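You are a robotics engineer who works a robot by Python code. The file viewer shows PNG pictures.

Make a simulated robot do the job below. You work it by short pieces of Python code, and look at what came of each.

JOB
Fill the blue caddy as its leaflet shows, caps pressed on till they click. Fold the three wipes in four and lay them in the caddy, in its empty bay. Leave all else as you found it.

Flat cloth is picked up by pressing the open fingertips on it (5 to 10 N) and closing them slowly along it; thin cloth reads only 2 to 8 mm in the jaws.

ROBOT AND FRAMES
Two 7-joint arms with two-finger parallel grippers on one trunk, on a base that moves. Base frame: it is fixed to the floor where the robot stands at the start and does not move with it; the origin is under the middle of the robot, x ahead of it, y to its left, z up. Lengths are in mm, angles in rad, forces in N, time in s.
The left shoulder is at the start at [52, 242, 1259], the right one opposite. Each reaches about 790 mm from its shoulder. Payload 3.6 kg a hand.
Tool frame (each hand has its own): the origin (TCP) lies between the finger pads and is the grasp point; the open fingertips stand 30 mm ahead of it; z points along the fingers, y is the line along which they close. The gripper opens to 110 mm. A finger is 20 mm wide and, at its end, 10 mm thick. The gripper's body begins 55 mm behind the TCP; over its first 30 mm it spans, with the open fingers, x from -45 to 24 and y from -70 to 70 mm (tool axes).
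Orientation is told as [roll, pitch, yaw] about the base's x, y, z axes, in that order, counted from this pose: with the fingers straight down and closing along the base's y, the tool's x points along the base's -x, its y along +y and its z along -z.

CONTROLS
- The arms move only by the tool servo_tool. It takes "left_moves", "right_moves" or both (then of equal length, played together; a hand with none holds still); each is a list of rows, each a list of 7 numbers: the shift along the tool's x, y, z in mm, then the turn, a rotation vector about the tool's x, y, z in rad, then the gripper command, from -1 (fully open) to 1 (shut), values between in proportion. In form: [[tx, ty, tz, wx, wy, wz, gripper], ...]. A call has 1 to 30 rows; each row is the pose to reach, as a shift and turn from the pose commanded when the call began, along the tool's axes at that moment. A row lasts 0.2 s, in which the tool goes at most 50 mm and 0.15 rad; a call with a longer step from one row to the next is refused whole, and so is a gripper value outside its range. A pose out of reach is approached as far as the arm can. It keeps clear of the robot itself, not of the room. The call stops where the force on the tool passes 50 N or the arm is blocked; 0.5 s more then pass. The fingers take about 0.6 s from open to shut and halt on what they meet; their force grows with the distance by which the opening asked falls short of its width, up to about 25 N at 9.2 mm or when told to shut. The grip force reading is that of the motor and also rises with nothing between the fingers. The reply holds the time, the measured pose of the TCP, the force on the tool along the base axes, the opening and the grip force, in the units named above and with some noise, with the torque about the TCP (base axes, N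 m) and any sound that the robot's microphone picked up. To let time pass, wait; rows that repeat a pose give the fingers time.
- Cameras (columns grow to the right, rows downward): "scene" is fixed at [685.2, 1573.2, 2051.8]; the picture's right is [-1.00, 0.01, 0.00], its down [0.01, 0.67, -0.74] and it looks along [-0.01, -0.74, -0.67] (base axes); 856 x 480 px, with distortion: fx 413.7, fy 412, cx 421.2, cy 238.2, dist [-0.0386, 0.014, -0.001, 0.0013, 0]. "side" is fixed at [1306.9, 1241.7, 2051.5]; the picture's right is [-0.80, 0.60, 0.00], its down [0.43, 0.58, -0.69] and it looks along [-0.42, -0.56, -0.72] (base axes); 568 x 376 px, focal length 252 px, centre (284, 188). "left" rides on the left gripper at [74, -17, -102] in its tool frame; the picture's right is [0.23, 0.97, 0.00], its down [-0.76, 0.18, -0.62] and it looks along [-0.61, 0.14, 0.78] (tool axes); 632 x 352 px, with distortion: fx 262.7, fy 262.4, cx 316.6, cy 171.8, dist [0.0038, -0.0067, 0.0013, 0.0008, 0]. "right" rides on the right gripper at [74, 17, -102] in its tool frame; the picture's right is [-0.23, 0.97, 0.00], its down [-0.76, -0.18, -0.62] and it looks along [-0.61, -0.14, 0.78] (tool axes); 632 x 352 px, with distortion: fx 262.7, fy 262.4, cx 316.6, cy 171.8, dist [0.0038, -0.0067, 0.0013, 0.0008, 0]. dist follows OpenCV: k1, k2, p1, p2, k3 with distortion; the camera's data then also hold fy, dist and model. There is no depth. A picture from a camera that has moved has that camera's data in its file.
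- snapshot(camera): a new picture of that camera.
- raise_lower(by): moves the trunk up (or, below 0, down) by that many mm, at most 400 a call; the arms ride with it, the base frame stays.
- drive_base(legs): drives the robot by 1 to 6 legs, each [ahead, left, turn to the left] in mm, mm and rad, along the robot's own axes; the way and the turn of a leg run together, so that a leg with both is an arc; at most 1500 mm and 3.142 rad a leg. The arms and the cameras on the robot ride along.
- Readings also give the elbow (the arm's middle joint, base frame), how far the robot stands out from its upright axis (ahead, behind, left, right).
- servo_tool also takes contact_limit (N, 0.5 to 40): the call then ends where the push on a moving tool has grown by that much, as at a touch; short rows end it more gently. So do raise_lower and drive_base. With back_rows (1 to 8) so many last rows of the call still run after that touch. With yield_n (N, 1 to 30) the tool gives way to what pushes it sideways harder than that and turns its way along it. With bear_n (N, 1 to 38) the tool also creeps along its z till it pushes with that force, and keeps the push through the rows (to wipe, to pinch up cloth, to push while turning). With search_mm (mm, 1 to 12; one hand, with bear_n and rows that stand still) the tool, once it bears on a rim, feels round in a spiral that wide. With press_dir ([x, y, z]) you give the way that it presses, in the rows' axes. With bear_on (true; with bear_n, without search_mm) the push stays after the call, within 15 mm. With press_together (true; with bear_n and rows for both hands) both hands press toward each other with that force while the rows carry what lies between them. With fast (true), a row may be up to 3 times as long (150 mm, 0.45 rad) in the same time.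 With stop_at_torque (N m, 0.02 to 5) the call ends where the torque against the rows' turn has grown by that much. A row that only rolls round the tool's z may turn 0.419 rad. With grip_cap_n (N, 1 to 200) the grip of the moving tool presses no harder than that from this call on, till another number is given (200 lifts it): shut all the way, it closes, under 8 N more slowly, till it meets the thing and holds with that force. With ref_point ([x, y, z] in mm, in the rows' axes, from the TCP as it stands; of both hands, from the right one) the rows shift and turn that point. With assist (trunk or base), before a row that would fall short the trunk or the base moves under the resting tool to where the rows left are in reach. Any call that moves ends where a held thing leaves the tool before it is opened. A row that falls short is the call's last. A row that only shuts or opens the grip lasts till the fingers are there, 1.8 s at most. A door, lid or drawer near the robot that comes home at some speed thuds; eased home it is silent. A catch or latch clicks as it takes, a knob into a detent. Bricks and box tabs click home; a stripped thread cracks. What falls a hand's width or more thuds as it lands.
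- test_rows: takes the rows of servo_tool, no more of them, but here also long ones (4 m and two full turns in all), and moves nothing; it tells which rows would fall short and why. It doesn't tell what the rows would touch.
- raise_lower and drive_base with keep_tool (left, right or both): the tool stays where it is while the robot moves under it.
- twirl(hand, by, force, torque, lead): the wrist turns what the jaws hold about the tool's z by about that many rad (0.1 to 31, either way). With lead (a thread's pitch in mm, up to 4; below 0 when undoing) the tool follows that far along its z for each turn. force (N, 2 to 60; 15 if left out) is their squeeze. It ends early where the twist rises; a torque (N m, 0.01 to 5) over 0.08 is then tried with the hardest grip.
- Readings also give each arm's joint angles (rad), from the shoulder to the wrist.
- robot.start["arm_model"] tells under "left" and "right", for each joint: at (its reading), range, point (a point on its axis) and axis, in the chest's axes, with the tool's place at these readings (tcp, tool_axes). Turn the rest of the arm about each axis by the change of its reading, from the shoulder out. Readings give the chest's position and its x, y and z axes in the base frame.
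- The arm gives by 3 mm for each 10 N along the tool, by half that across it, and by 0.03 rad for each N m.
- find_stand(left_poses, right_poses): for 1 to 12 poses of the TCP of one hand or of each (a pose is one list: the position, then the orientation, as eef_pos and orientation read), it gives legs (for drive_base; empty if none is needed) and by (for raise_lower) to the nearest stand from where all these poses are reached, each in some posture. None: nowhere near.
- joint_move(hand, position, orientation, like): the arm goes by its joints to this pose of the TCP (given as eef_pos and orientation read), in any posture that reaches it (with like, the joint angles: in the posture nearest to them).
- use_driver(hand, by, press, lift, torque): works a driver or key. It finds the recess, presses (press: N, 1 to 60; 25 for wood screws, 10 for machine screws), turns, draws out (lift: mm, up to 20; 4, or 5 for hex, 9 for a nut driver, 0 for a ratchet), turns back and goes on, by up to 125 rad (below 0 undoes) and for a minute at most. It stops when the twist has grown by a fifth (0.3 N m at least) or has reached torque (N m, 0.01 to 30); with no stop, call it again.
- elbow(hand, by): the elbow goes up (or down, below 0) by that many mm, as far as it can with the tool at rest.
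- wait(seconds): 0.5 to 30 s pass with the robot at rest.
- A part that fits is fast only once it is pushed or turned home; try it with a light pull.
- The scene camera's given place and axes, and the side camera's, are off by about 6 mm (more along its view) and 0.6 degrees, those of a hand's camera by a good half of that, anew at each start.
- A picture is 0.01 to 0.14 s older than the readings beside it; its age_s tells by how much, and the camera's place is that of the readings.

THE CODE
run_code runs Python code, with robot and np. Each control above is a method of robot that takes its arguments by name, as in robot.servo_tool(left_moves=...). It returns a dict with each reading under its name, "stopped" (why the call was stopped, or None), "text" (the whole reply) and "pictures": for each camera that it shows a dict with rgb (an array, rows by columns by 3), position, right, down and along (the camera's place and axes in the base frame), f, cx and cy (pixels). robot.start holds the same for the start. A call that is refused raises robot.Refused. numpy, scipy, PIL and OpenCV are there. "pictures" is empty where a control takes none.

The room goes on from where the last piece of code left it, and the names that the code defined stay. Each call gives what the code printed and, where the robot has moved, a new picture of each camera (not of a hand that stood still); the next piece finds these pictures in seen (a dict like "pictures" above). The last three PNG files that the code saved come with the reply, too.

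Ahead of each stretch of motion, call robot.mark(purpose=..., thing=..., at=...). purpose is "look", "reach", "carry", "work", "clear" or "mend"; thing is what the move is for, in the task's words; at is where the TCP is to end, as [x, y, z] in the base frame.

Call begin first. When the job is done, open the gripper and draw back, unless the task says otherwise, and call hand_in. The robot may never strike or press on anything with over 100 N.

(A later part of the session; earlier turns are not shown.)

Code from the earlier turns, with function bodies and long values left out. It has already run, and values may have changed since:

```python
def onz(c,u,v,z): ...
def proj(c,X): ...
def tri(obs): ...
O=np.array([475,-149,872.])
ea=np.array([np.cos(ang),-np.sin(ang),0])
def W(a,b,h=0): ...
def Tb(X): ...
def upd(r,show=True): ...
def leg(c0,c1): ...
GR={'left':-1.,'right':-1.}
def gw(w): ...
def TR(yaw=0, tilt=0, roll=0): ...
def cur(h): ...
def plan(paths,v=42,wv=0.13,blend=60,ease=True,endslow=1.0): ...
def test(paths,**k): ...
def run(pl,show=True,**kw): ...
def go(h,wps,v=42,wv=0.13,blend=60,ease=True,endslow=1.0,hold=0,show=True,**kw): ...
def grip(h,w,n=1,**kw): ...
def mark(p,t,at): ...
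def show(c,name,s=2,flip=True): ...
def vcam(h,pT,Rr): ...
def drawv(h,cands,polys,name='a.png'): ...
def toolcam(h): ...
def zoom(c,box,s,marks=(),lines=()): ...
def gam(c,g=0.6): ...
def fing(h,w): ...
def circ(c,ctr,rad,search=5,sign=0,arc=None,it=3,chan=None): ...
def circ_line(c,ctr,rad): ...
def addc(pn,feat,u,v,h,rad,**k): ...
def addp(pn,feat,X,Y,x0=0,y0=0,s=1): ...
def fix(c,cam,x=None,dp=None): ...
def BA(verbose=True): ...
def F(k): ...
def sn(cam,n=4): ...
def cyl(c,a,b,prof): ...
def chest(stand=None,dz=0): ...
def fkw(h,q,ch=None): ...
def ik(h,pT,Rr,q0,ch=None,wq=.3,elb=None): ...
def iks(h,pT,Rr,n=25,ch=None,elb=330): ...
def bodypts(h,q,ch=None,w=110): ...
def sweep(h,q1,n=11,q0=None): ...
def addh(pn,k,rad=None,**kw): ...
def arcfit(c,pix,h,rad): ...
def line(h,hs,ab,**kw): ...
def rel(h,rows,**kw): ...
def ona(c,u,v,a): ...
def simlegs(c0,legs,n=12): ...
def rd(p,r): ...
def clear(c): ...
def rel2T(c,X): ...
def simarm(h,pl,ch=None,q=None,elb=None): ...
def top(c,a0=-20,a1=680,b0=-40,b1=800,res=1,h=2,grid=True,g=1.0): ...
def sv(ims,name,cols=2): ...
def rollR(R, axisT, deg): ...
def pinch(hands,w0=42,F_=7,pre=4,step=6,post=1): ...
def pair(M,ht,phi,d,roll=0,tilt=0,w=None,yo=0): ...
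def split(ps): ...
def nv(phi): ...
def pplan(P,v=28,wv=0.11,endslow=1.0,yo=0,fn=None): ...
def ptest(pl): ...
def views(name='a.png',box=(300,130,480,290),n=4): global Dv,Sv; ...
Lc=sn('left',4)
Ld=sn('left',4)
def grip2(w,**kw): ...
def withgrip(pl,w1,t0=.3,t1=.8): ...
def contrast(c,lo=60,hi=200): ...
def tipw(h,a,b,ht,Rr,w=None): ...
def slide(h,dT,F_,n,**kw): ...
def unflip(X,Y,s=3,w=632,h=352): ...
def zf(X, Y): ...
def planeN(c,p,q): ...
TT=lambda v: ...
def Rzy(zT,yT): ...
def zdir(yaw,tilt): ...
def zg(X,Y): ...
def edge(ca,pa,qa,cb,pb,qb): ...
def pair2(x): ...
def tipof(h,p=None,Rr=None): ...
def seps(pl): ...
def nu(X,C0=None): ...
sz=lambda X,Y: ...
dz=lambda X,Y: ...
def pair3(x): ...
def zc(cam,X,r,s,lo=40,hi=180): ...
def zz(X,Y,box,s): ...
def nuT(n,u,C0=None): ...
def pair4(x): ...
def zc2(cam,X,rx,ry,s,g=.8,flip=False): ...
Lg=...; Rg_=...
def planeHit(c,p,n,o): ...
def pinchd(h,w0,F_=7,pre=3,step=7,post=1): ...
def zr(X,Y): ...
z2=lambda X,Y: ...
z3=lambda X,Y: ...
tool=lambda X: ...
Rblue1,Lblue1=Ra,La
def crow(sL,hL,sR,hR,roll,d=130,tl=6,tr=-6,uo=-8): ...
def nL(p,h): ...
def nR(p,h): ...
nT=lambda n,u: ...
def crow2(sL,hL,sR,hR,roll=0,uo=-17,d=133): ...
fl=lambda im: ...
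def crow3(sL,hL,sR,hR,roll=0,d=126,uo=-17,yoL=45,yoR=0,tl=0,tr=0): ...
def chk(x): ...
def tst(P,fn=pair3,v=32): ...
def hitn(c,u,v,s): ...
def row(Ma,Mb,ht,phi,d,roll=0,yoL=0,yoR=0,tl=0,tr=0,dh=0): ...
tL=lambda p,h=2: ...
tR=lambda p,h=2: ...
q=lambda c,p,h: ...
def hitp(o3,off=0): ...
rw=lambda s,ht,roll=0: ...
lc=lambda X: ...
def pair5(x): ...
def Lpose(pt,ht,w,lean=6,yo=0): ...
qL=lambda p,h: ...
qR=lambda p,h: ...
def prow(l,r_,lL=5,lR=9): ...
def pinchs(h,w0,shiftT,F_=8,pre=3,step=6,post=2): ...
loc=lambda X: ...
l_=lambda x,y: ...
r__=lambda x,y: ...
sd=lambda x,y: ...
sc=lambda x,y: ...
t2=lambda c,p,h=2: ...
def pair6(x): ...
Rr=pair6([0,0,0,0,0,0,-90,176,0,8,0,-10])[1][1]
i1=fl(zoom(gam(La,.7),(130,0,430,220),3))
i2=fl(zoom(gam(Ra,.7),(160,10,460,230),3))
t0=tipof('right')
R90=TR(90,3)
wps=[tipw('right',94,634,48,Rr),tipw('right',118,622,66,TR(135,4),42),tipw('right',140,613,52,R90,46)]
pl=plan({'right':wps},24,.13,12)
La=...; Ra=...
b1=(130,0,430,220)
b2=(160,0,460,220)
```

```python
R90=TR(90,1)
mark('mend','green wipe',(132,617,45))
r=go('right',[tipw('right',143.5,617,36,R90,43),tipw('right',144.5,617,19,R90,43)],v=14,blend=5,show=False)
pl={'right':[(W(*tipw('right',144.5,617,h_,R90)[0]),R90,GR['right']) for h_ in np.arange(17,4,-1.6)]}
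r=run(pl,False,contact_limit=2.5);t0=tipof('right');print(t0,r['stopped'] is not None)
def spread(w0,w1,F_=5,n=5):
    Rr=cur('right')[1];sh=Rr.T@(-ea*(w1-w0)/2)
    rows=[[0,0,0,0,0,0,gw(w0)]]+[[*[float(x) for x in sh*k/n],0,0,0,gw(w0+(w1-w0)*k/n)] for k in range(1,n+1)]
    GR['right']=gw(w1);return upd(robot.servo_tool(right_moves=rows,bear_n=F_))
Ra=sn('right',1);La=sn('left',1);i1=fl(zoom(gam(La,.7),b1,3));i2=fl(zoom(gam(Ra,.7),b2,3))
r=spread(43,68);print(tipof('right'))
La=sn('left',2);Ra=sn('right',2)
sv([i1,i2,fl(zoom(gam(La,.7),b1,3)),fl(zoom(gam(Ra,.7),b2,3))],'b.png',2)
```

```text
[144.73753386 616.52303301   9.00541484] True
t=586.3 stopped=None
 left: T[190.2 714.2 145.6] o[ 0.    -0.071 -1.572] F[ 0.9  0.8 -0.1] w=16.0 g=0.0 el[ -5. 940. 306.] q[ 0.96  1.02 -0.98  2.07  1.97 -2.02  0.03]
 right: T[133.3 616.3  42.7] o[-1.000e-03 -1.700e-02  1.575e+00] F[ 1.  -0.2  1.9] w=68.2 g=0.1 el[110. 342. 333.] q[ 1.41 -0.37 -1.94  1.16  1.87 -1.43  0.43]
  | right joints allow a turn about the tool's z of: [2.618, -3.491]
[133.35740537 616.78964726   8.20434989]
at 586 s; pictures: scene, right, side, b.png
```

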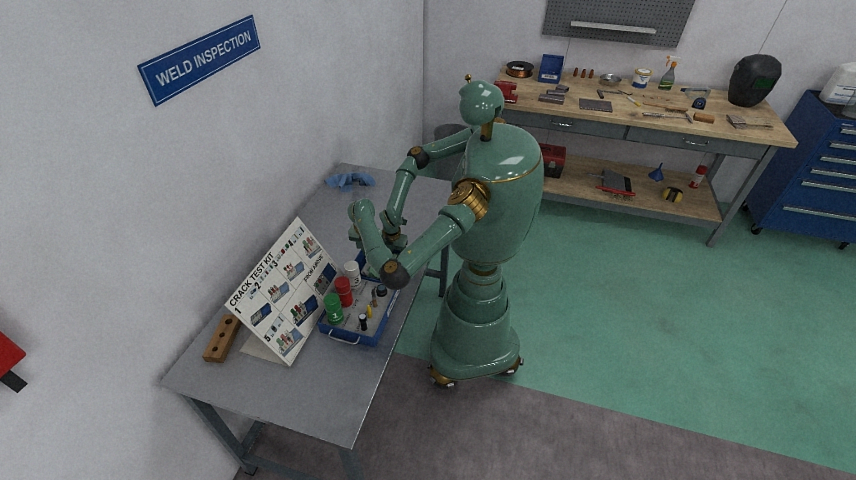

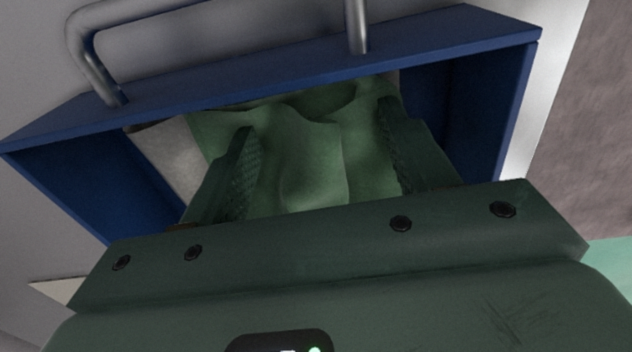

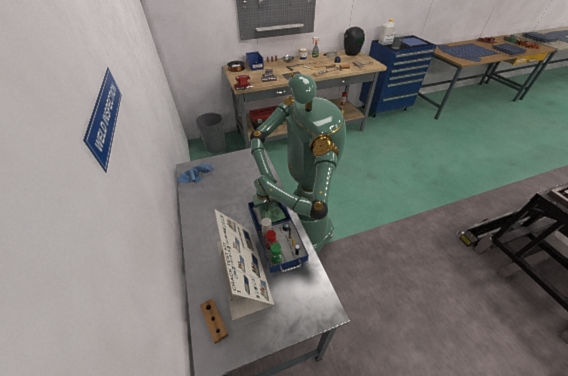

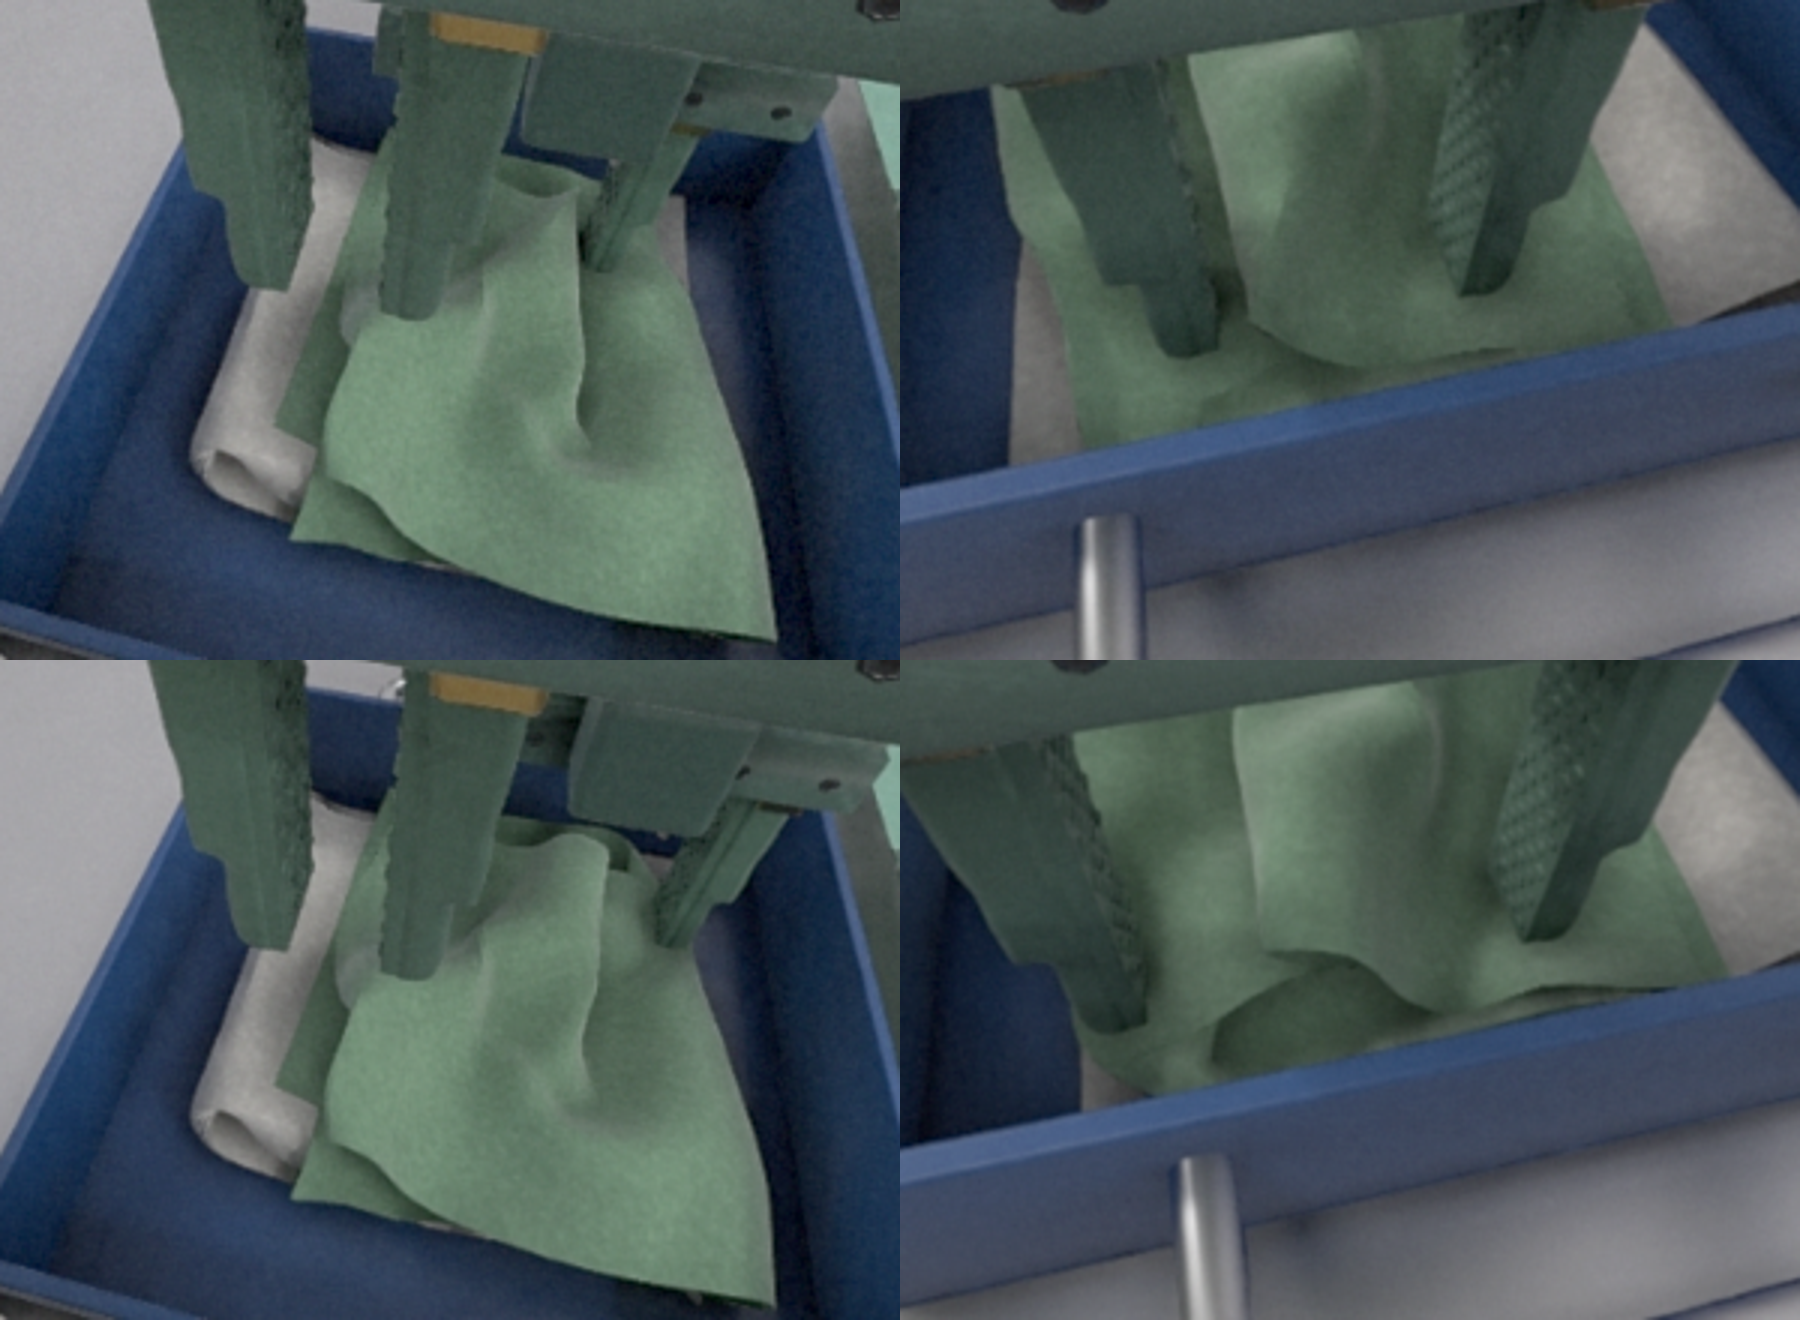

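```python
r=go('right',[tipw('right',133.5,617,30,R90,68),tipw('right',138,617,46,R90,68),tipw('right',142,617,46,R90,54)],v=16,blend=4)
La=sn('left',3);Ra=sn('right',3)
sv([fl(zoom(gam(La,.7),b1,3)),fl(zoom(gam(Ra,.7),b2,3))],'b.png',2)
sv([top(La,40,280,560,800,.3,h=24,g=.7),top(Ra,40,280,560,800,.3,h=24,g=.7)],'c.png',2)
```

```text
t=587.7 stopped=None
 left: T[190.2 714.2 145.6] o[ 0.    -0.071 -1.572] F[ 0.9  0.9 -0.1] w=16.0 g=0.0 el[ -5. 940. 306.] q[ 0.96  1.02 -0.98  2.07  1.97 -2.02  0.03]
 right: T[140.8 615.7  80.5] o[ 0.    -0.018  1.568] F[ 0.5 -0.2  0.5] w=54.2 g=0.0 el[118. 336. 356.] q[ 1.49 -0.35 -1.89  1.22  1.94 -1.49  0.46]
  | right joints allow a turn about the tool's z of: [2.618, -3.491]
at 588 s; pictures: scene, right, side, b.png, c.png
```

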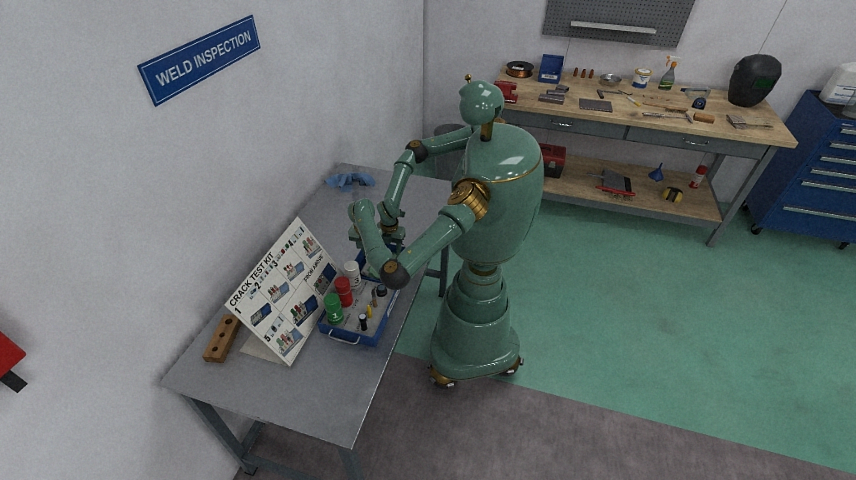

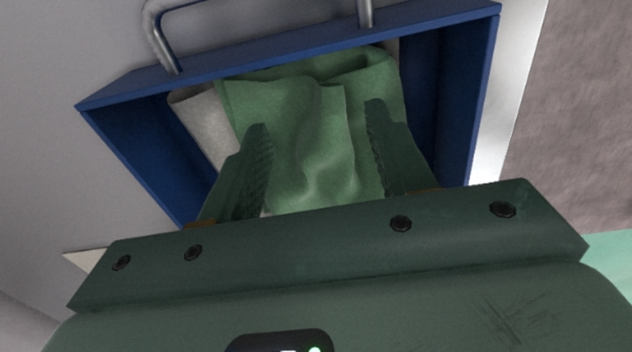

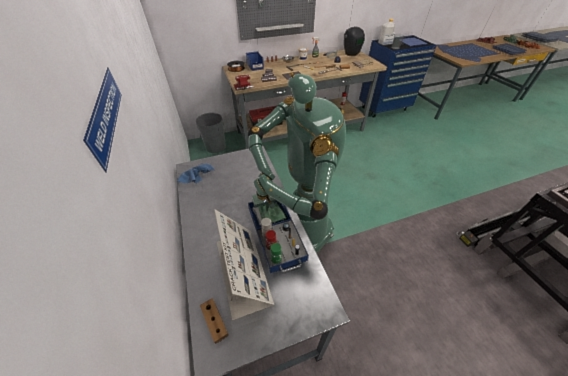

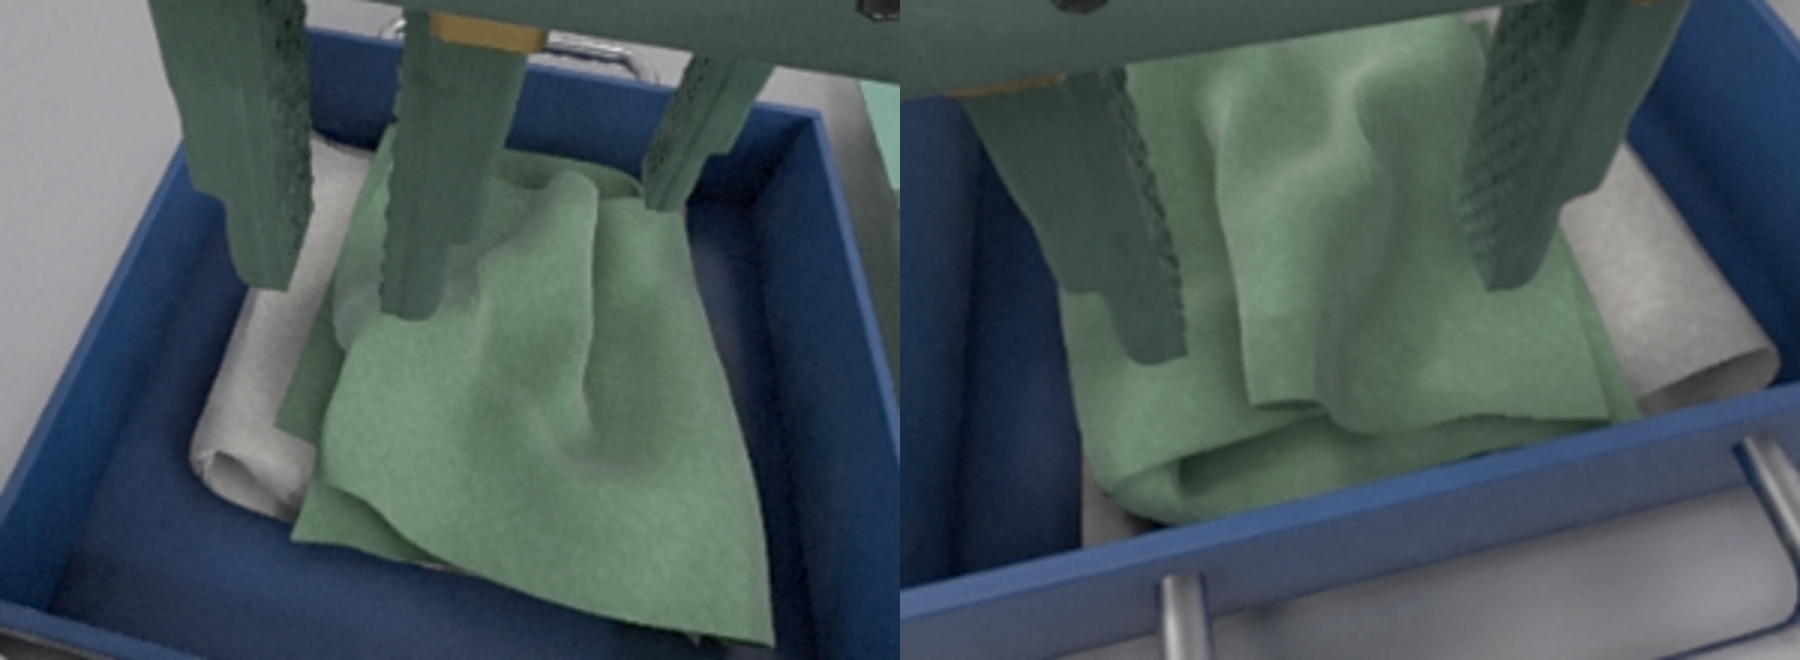

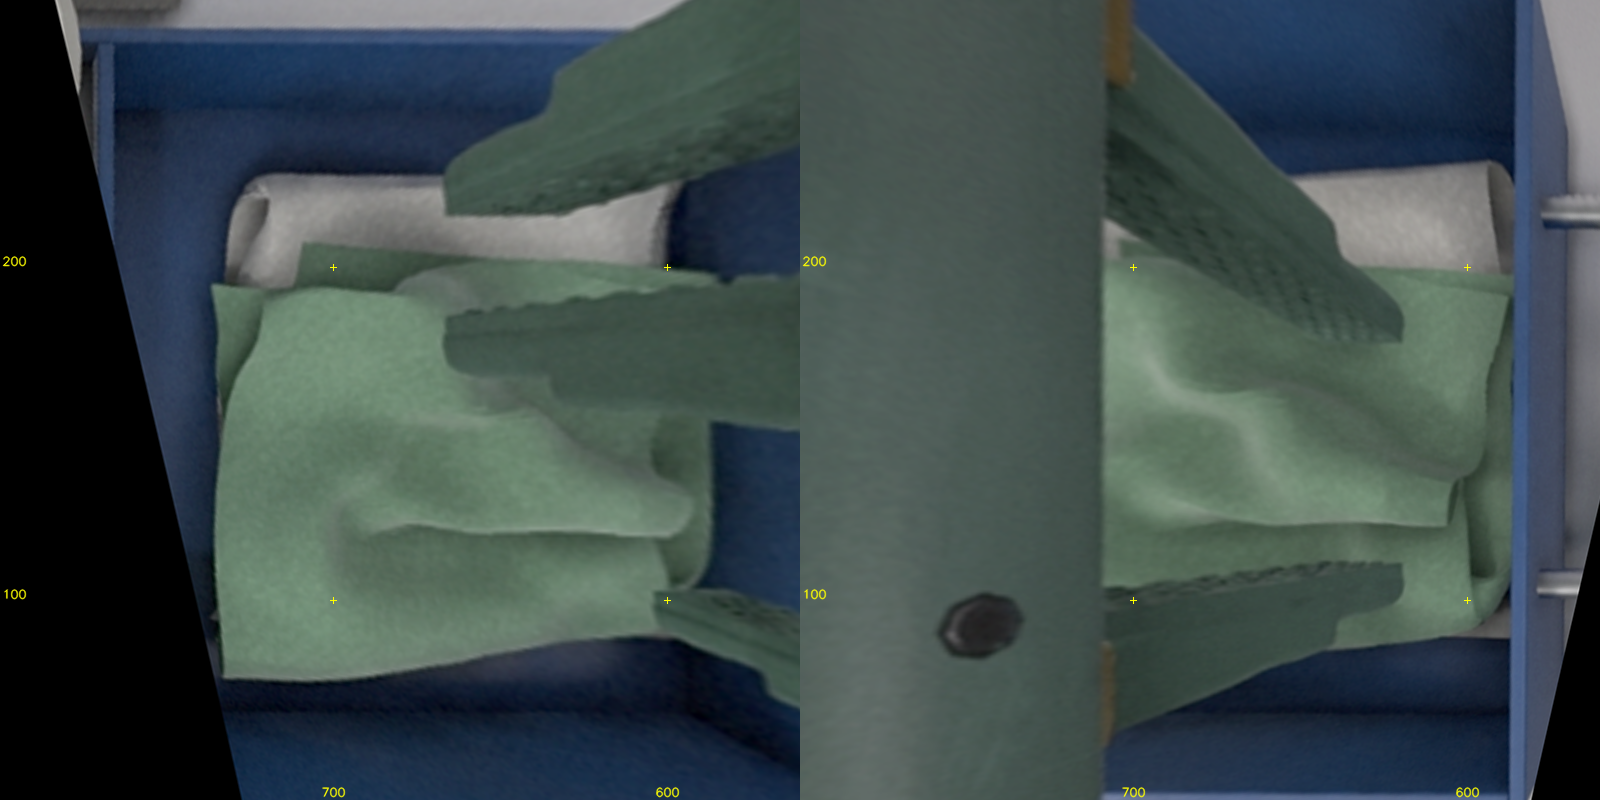

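```python
r=go('right',[tipw('right',143,619,34,R90,47),tipw('right',143.5,619,14,R90,47)],v=14,blend=5,show=False)
pl={'right':[(W(*tipw('right',143.5,619,h_,R90)[0]),R90,GR['right']) for h_ in np.arange(12.5,4,-1.5)]}
r=run(pl,False,contact_limit=2.5);print(tipof('right'),r['stopped'] is not None)
r=spread(47,79,n=6);t0=tipof('right');print(t0)
mark('clear','green wipe',(150,600,115))
r=go('right',[tipw('right',t0[0],619,40,R90,79),tipw('right',150,603,80,R90,70)],v=22,blend=12)
La=sn('left',3);Ra=sn('right',3)
sv([fl(zoom(gam(La,.7),b1,3)),fl(zoom(gam(Ra,.7),b2,3))],'b.png',2)
sv([top(La,40,280,560,800,.3,h=24,g=.7),top(Ra,40,280,560,800,.3,h=24,g=.7)],'c.png',2)
```

```text
[143.80404887 618.59953883   9.20439489] True
t=592.5 stopped=None
 left: T[190.2 714.2 145.7] o[ 0.    -0.071 -1.572] F[ 0.9  0.7 -0.2] w=16.0 g=0.0 el[ -5. 940. 306.] q[ 0.96  1.02 -0.98  2.07  1.97 -2.02  0.03]
 right: T[129.  617.9  41.9] o[-0.007 -0.014  1.577] F[ 1.7 -0.3  3.7] w=79.2 g=0.2 el[109. 344. 331.] q[ 1.4  -0.38 -1.94  1.17  1.86 -1.44  0.45]
  | right joints allow a turn about the tool's z of: [2.443, -3.491]
[129.17247204 618.27604751   7.40367488]
t=594.1 stopped=None
 left: T[190.2 714.2 145.6] o[ 0.    -0.071 -1.572] F[0.9 0.9 0. ] w=16.0 g=0.1 el[ -5. 940. 306.] q[ 0.96  1.02 -0.98  2.07  1.97 -2.02  0.03]
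 right: T[149.2 602.3 113.7] o[ 0.005 -0.025  1.57 ] F[0.3 0.1 0.7] w=71.0 g=0.1 el[129. 318. 375.] q[ 1.56 -0.29 -1.83  1.3   2.   -1.55  0.48]
  | right joints allow a turn about the tool's z of: [2.618, -3.665]
at 594 s; pictures: scene, right, side, b.png, c.png
```

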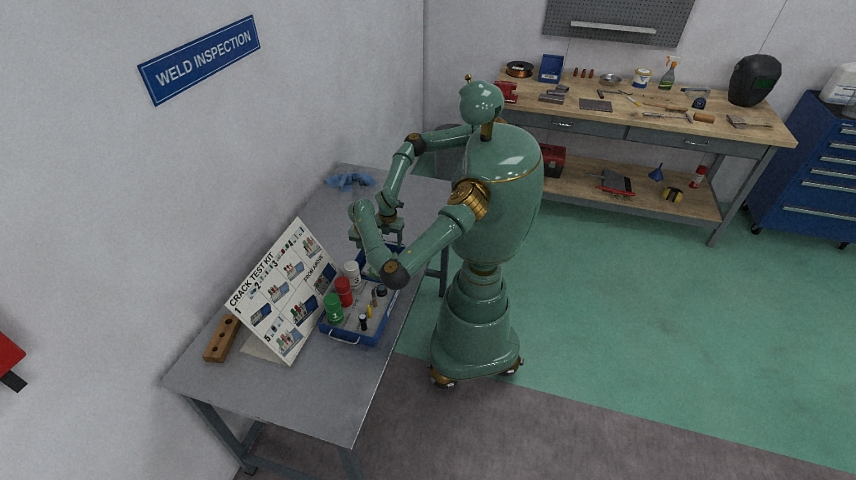

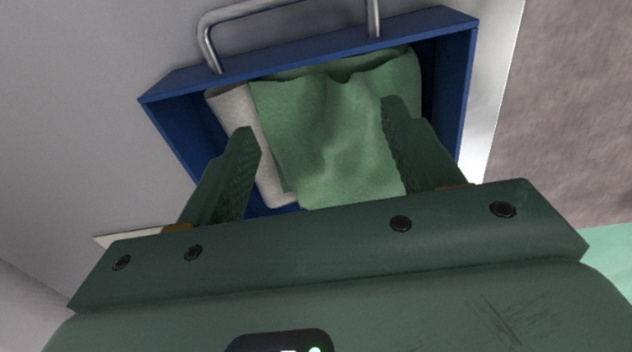

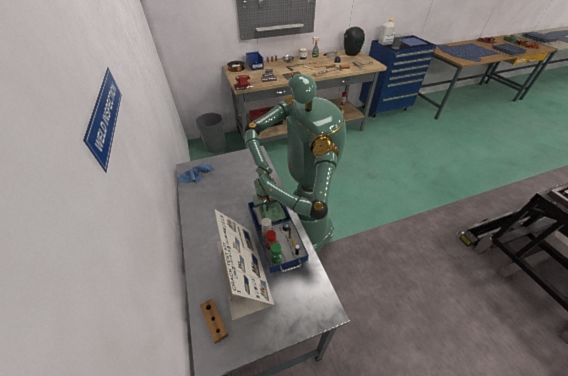

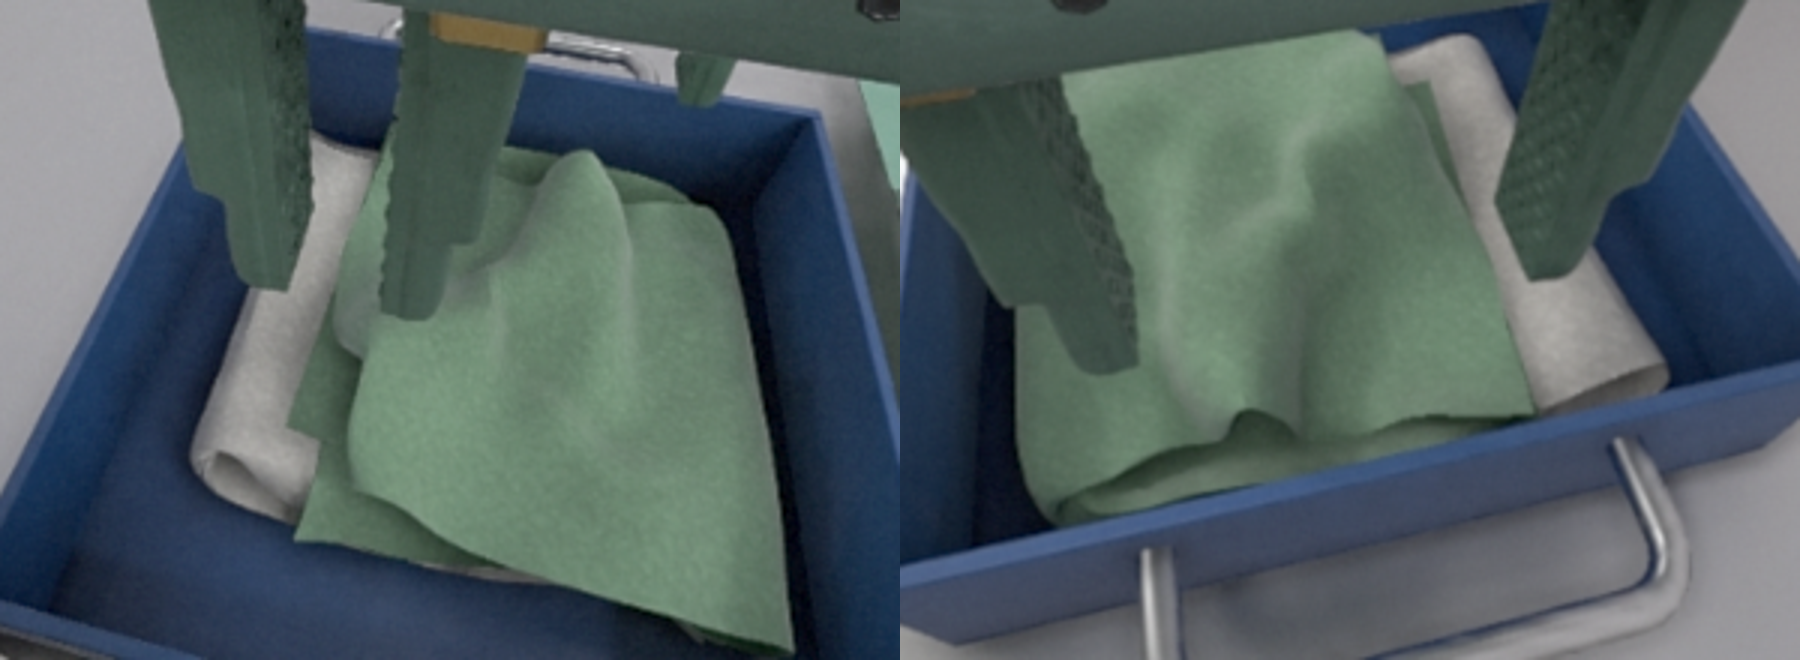

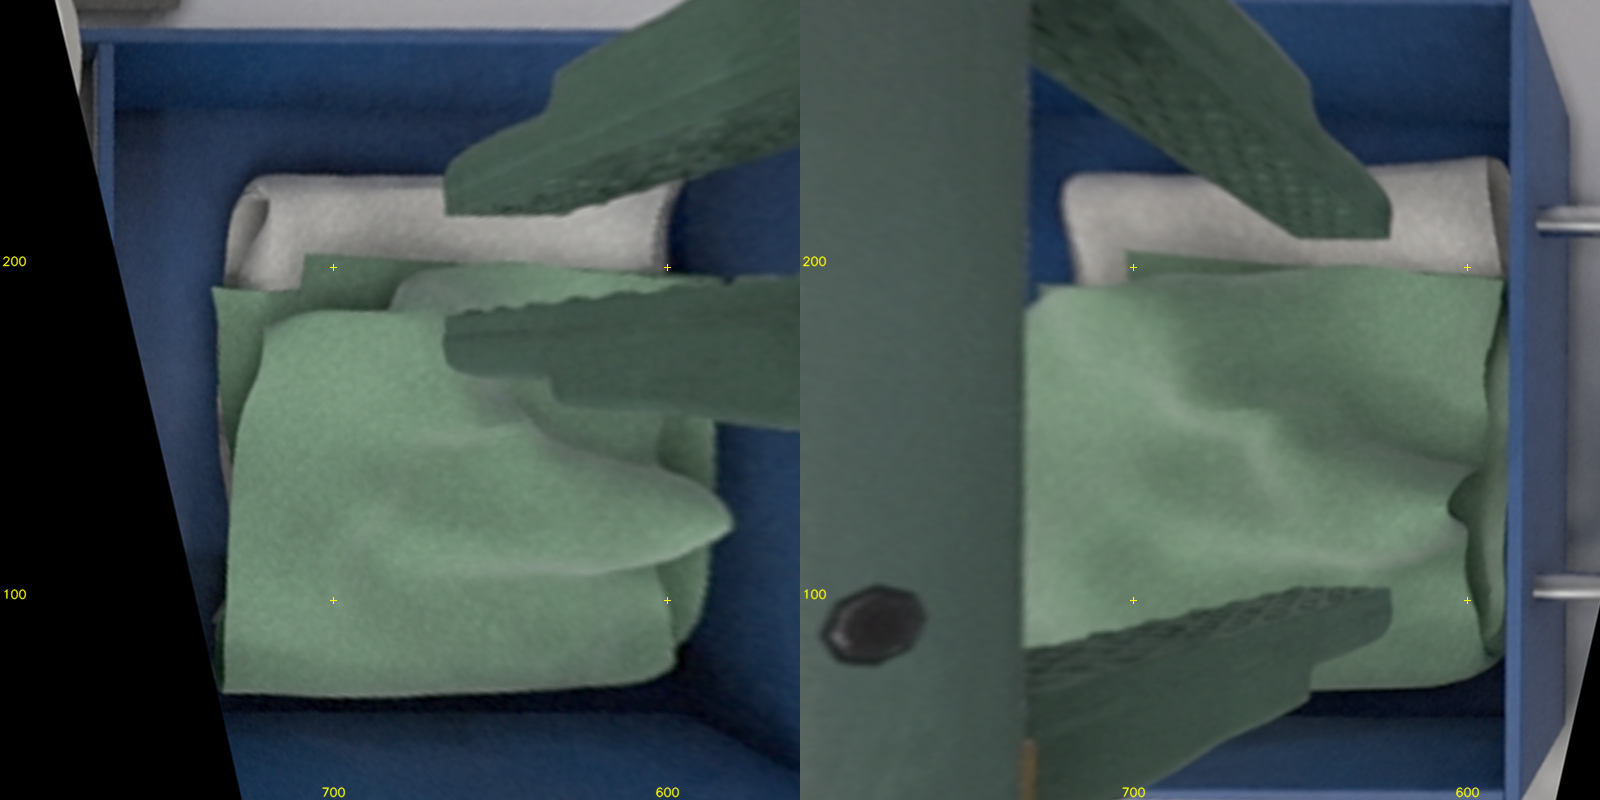

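```python
mark('reach','blue wipe',(365,140,125))
wr=[tipw('right',175,520,115,TR(78,5),60),tipw('right',290,300,135,TR(40,12),44),tipw('right',385,140,92,TR(0,20),36)]
wl=[tipw('left',200,665,135,TR(-90,5),22),tipw('left',235,570,140,TR(-92,10),30),tipw('left',275,465,115,TR(-95,15),36)]
pl=plan({'left':wl,'right':wr},40,.12,60)
if ptest(pl):
    r=run(pl)
    Lb=sn('left',3);Rb=sn('right',3)
    sv([fl(zoom(gam(Rb,.8),(100,0,540,230),4))],'b.png',1)
    sv([fl(zoom(gam(Lb,.8),(400,100,632,300),6))],'c.png',1)
    views('a.png',(315,160,395,210))
```

```text
16 rows: every row is in reach
t=597.7 stopped=None
 left: T[275.9 472.5 147.6] o[ 0.003 -0.262 -1.657] F[1.  0.9 0.1] w=34.0 g=0.1 el[113. 750. 267.] q[ 1.12  0.29 -1.06  1.52  1.83 -2.    0.06]
 right: T[374.2 139.  127.6] o[-0.003 -0.344 -0.001] F[ 0.7 -0.8  0.5] w=37.2 g=0.0 el[ 74.  -3. 396.] q[ 1.63  0.81 -1.87  1.46  1.65 -1.17  1.08]
  | left joints allow a turn about the tool's z of: [3.142, -3.84]
  | right joints allow a turn about the tool's z of: [1.92, -4.014]
at 598 s; pictures: scene, right, left, side, b.png, c.png, a.png
```

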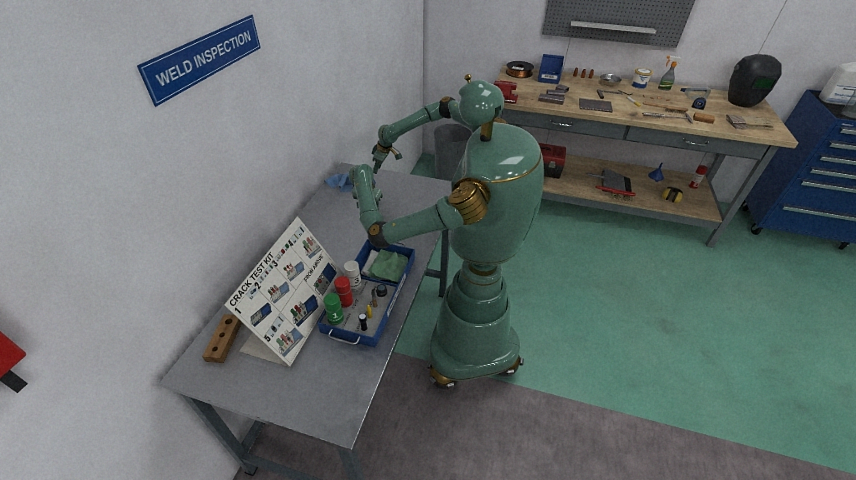

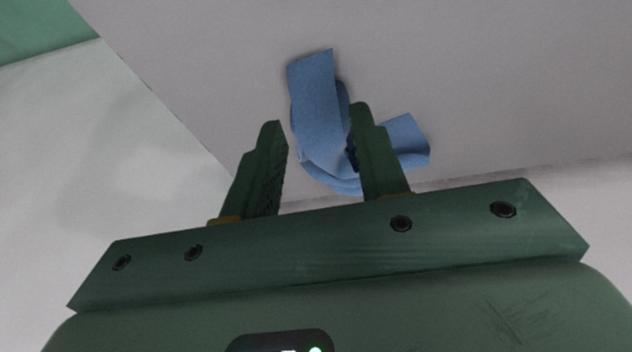

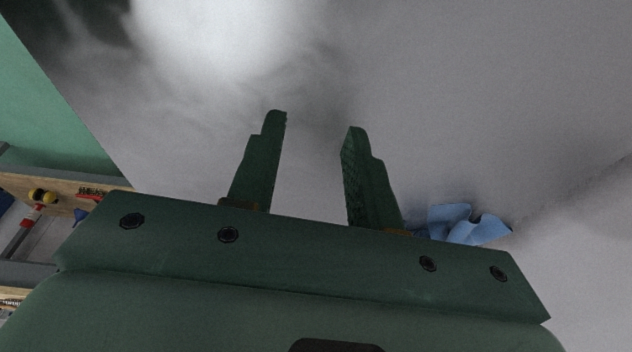

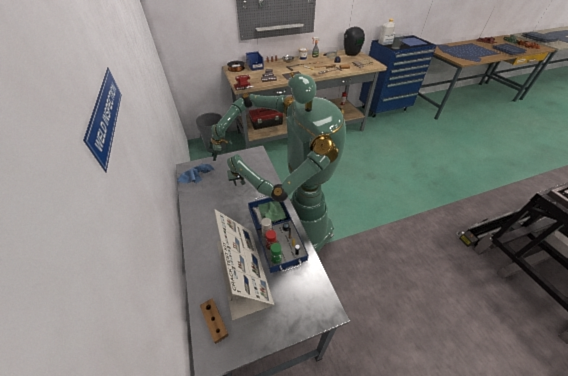

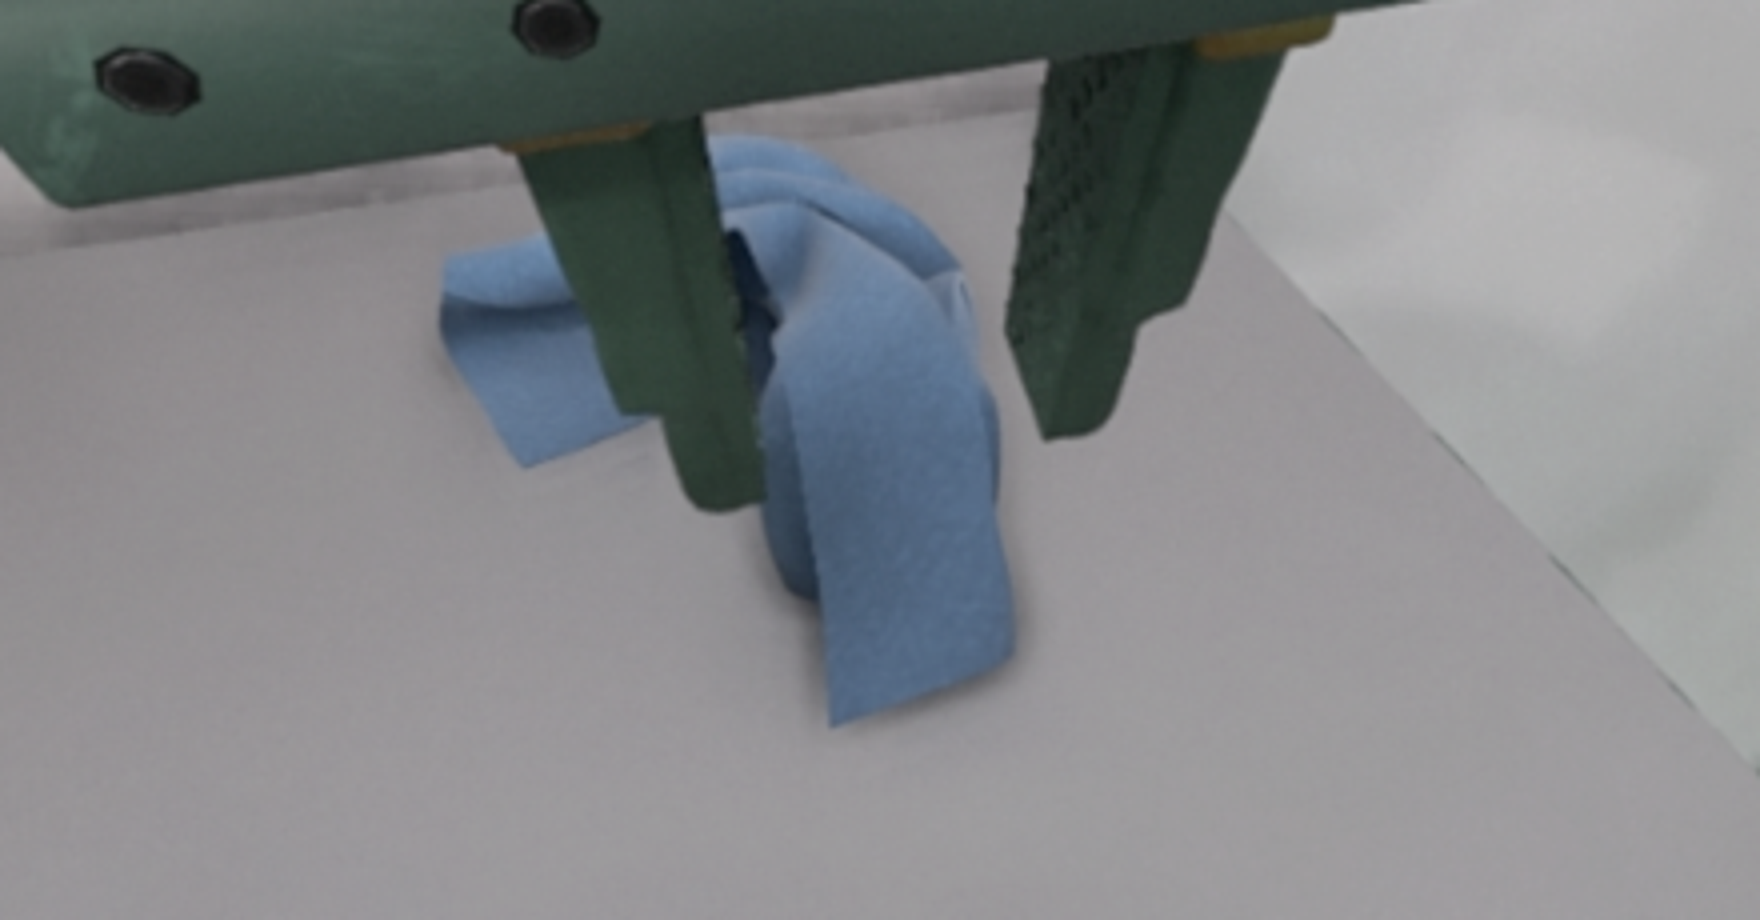

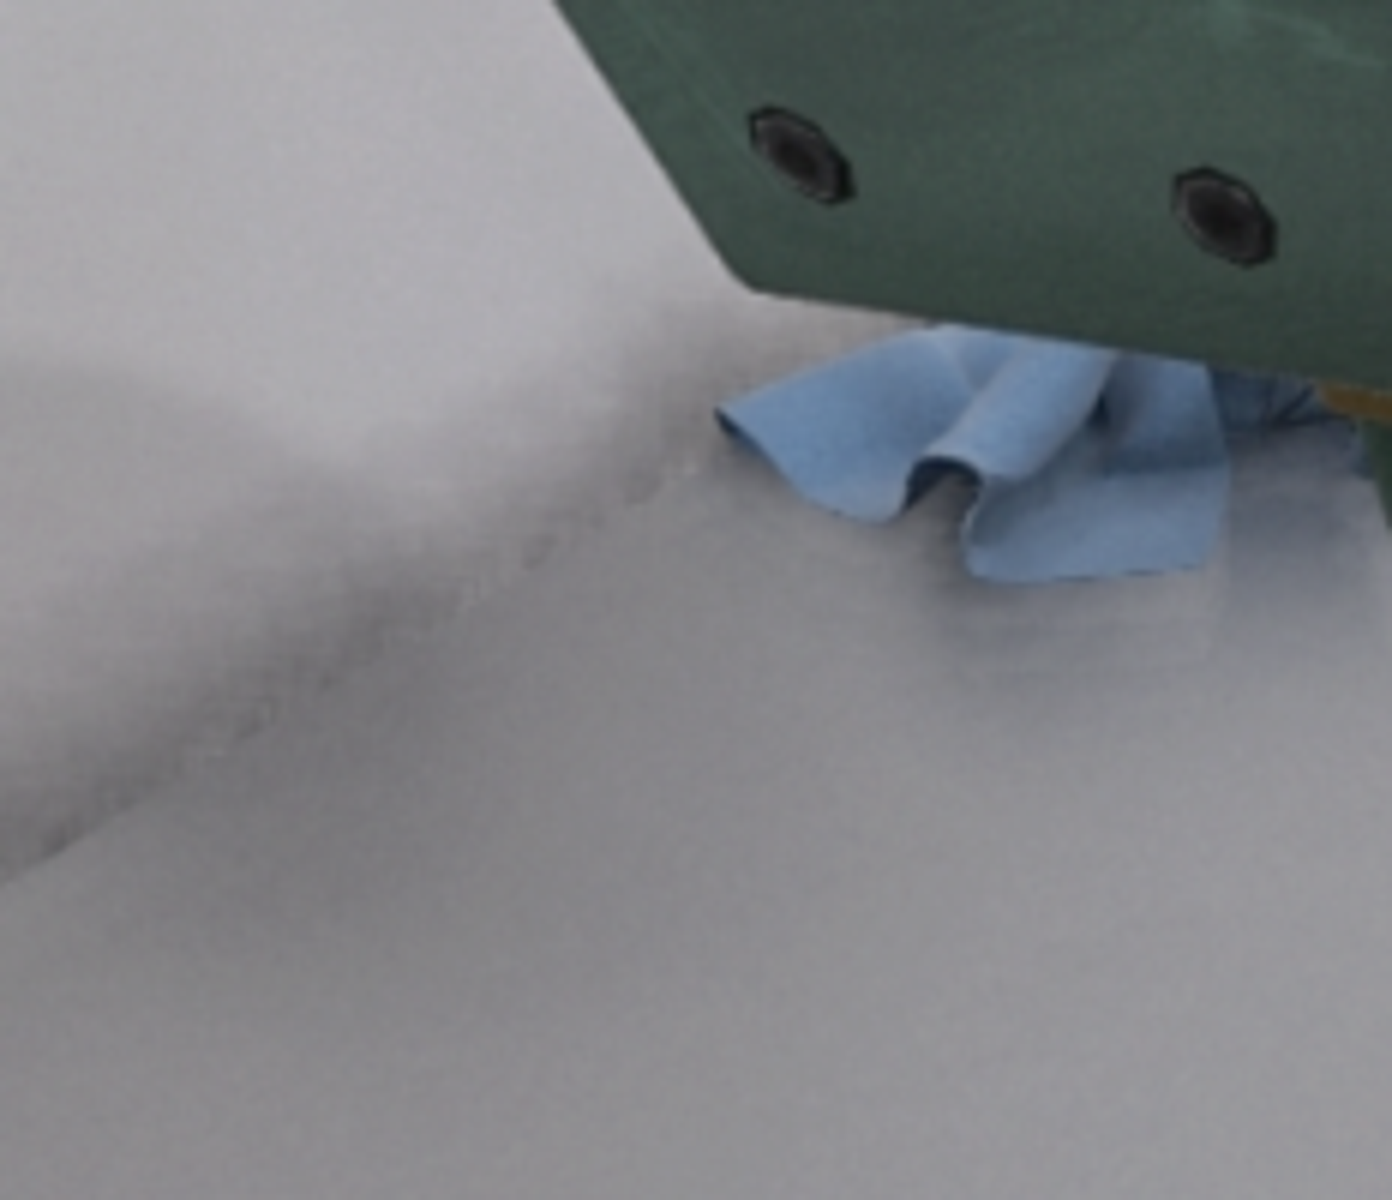

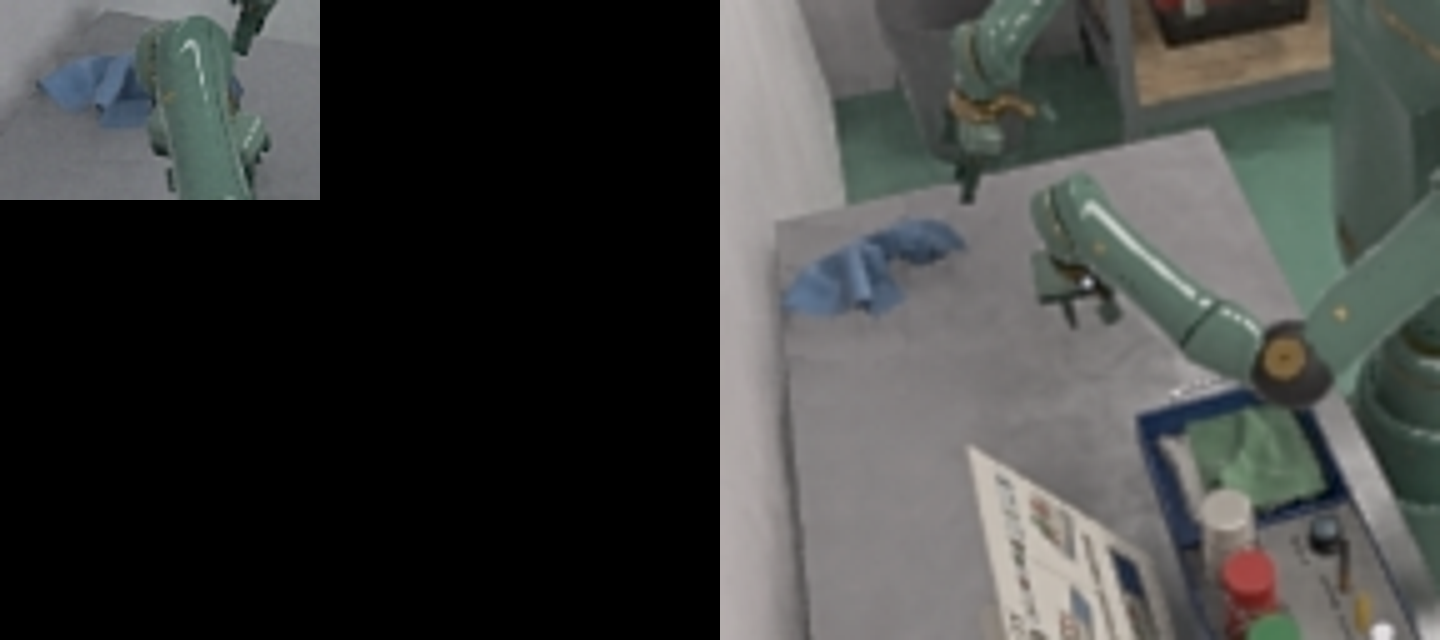

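```python
br_=(100,0,540,230)
for nm,p,hs in[('corner',(830,728),(2,8)),('right turn',(1013,660),(4,12)),('roll tip',(812,603),(4,10)),('edge',(800,470),(25,35)),('edge2',(775,345),(25,35)),('mid corner',(525,467),(2,))]:
    print(nm,[Tb(onz(Rb,*zz(*p,br_,4),O[2]+h)).round() for h in hs])
X,e=tri([(Rb,*zz(525,467,br_,4)),(Lb,*zz(1207,567,(400,100,632,300),6))]);print(Tb(X).round(),e)
ims=[]
for c in (Rblue1,Lblue1,Lc,Ld,Lg,Rg_):
    p=proj(c,[W(470,140,15)])[0];x,y=int(p[0]),int(p[1]);print(Tb(c['position']).round(),x,y)
    ims.append(fl(zoom(gam(c,.7),(x-55,y-45,x+55,y+45),6)))
sv(ims,'b.png',3)
```

```text
corner [array([403., 154.,   2.]), array([399., 154.,   8.])]
right turn [array([407., 114.,   4.]), array([402., 116.,  12.])]
roll tip [array([433., 153.,   4.]), array([428., 153.,  10.])]
edge [array([453., 150.,  25.]), array([443., 150.,  35.])]
edge2 [array([501., 150.,  25.]), array([488., 150.,  35.])]
mid corner [array([498., 221.,   2.])]
[491. 219.   4.] [3.3315768516427493, 3.3315768516427586]
[258. 142. 460.] 334 37
[335. 533. 440.] 285 117
[390. 453. 249.] 348 131
[277. 552. 124.] 508 193
[319. 529. 134.] 210 165
[119. 123. 213.] 25 14
at 598 s; pictures: b.png
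```

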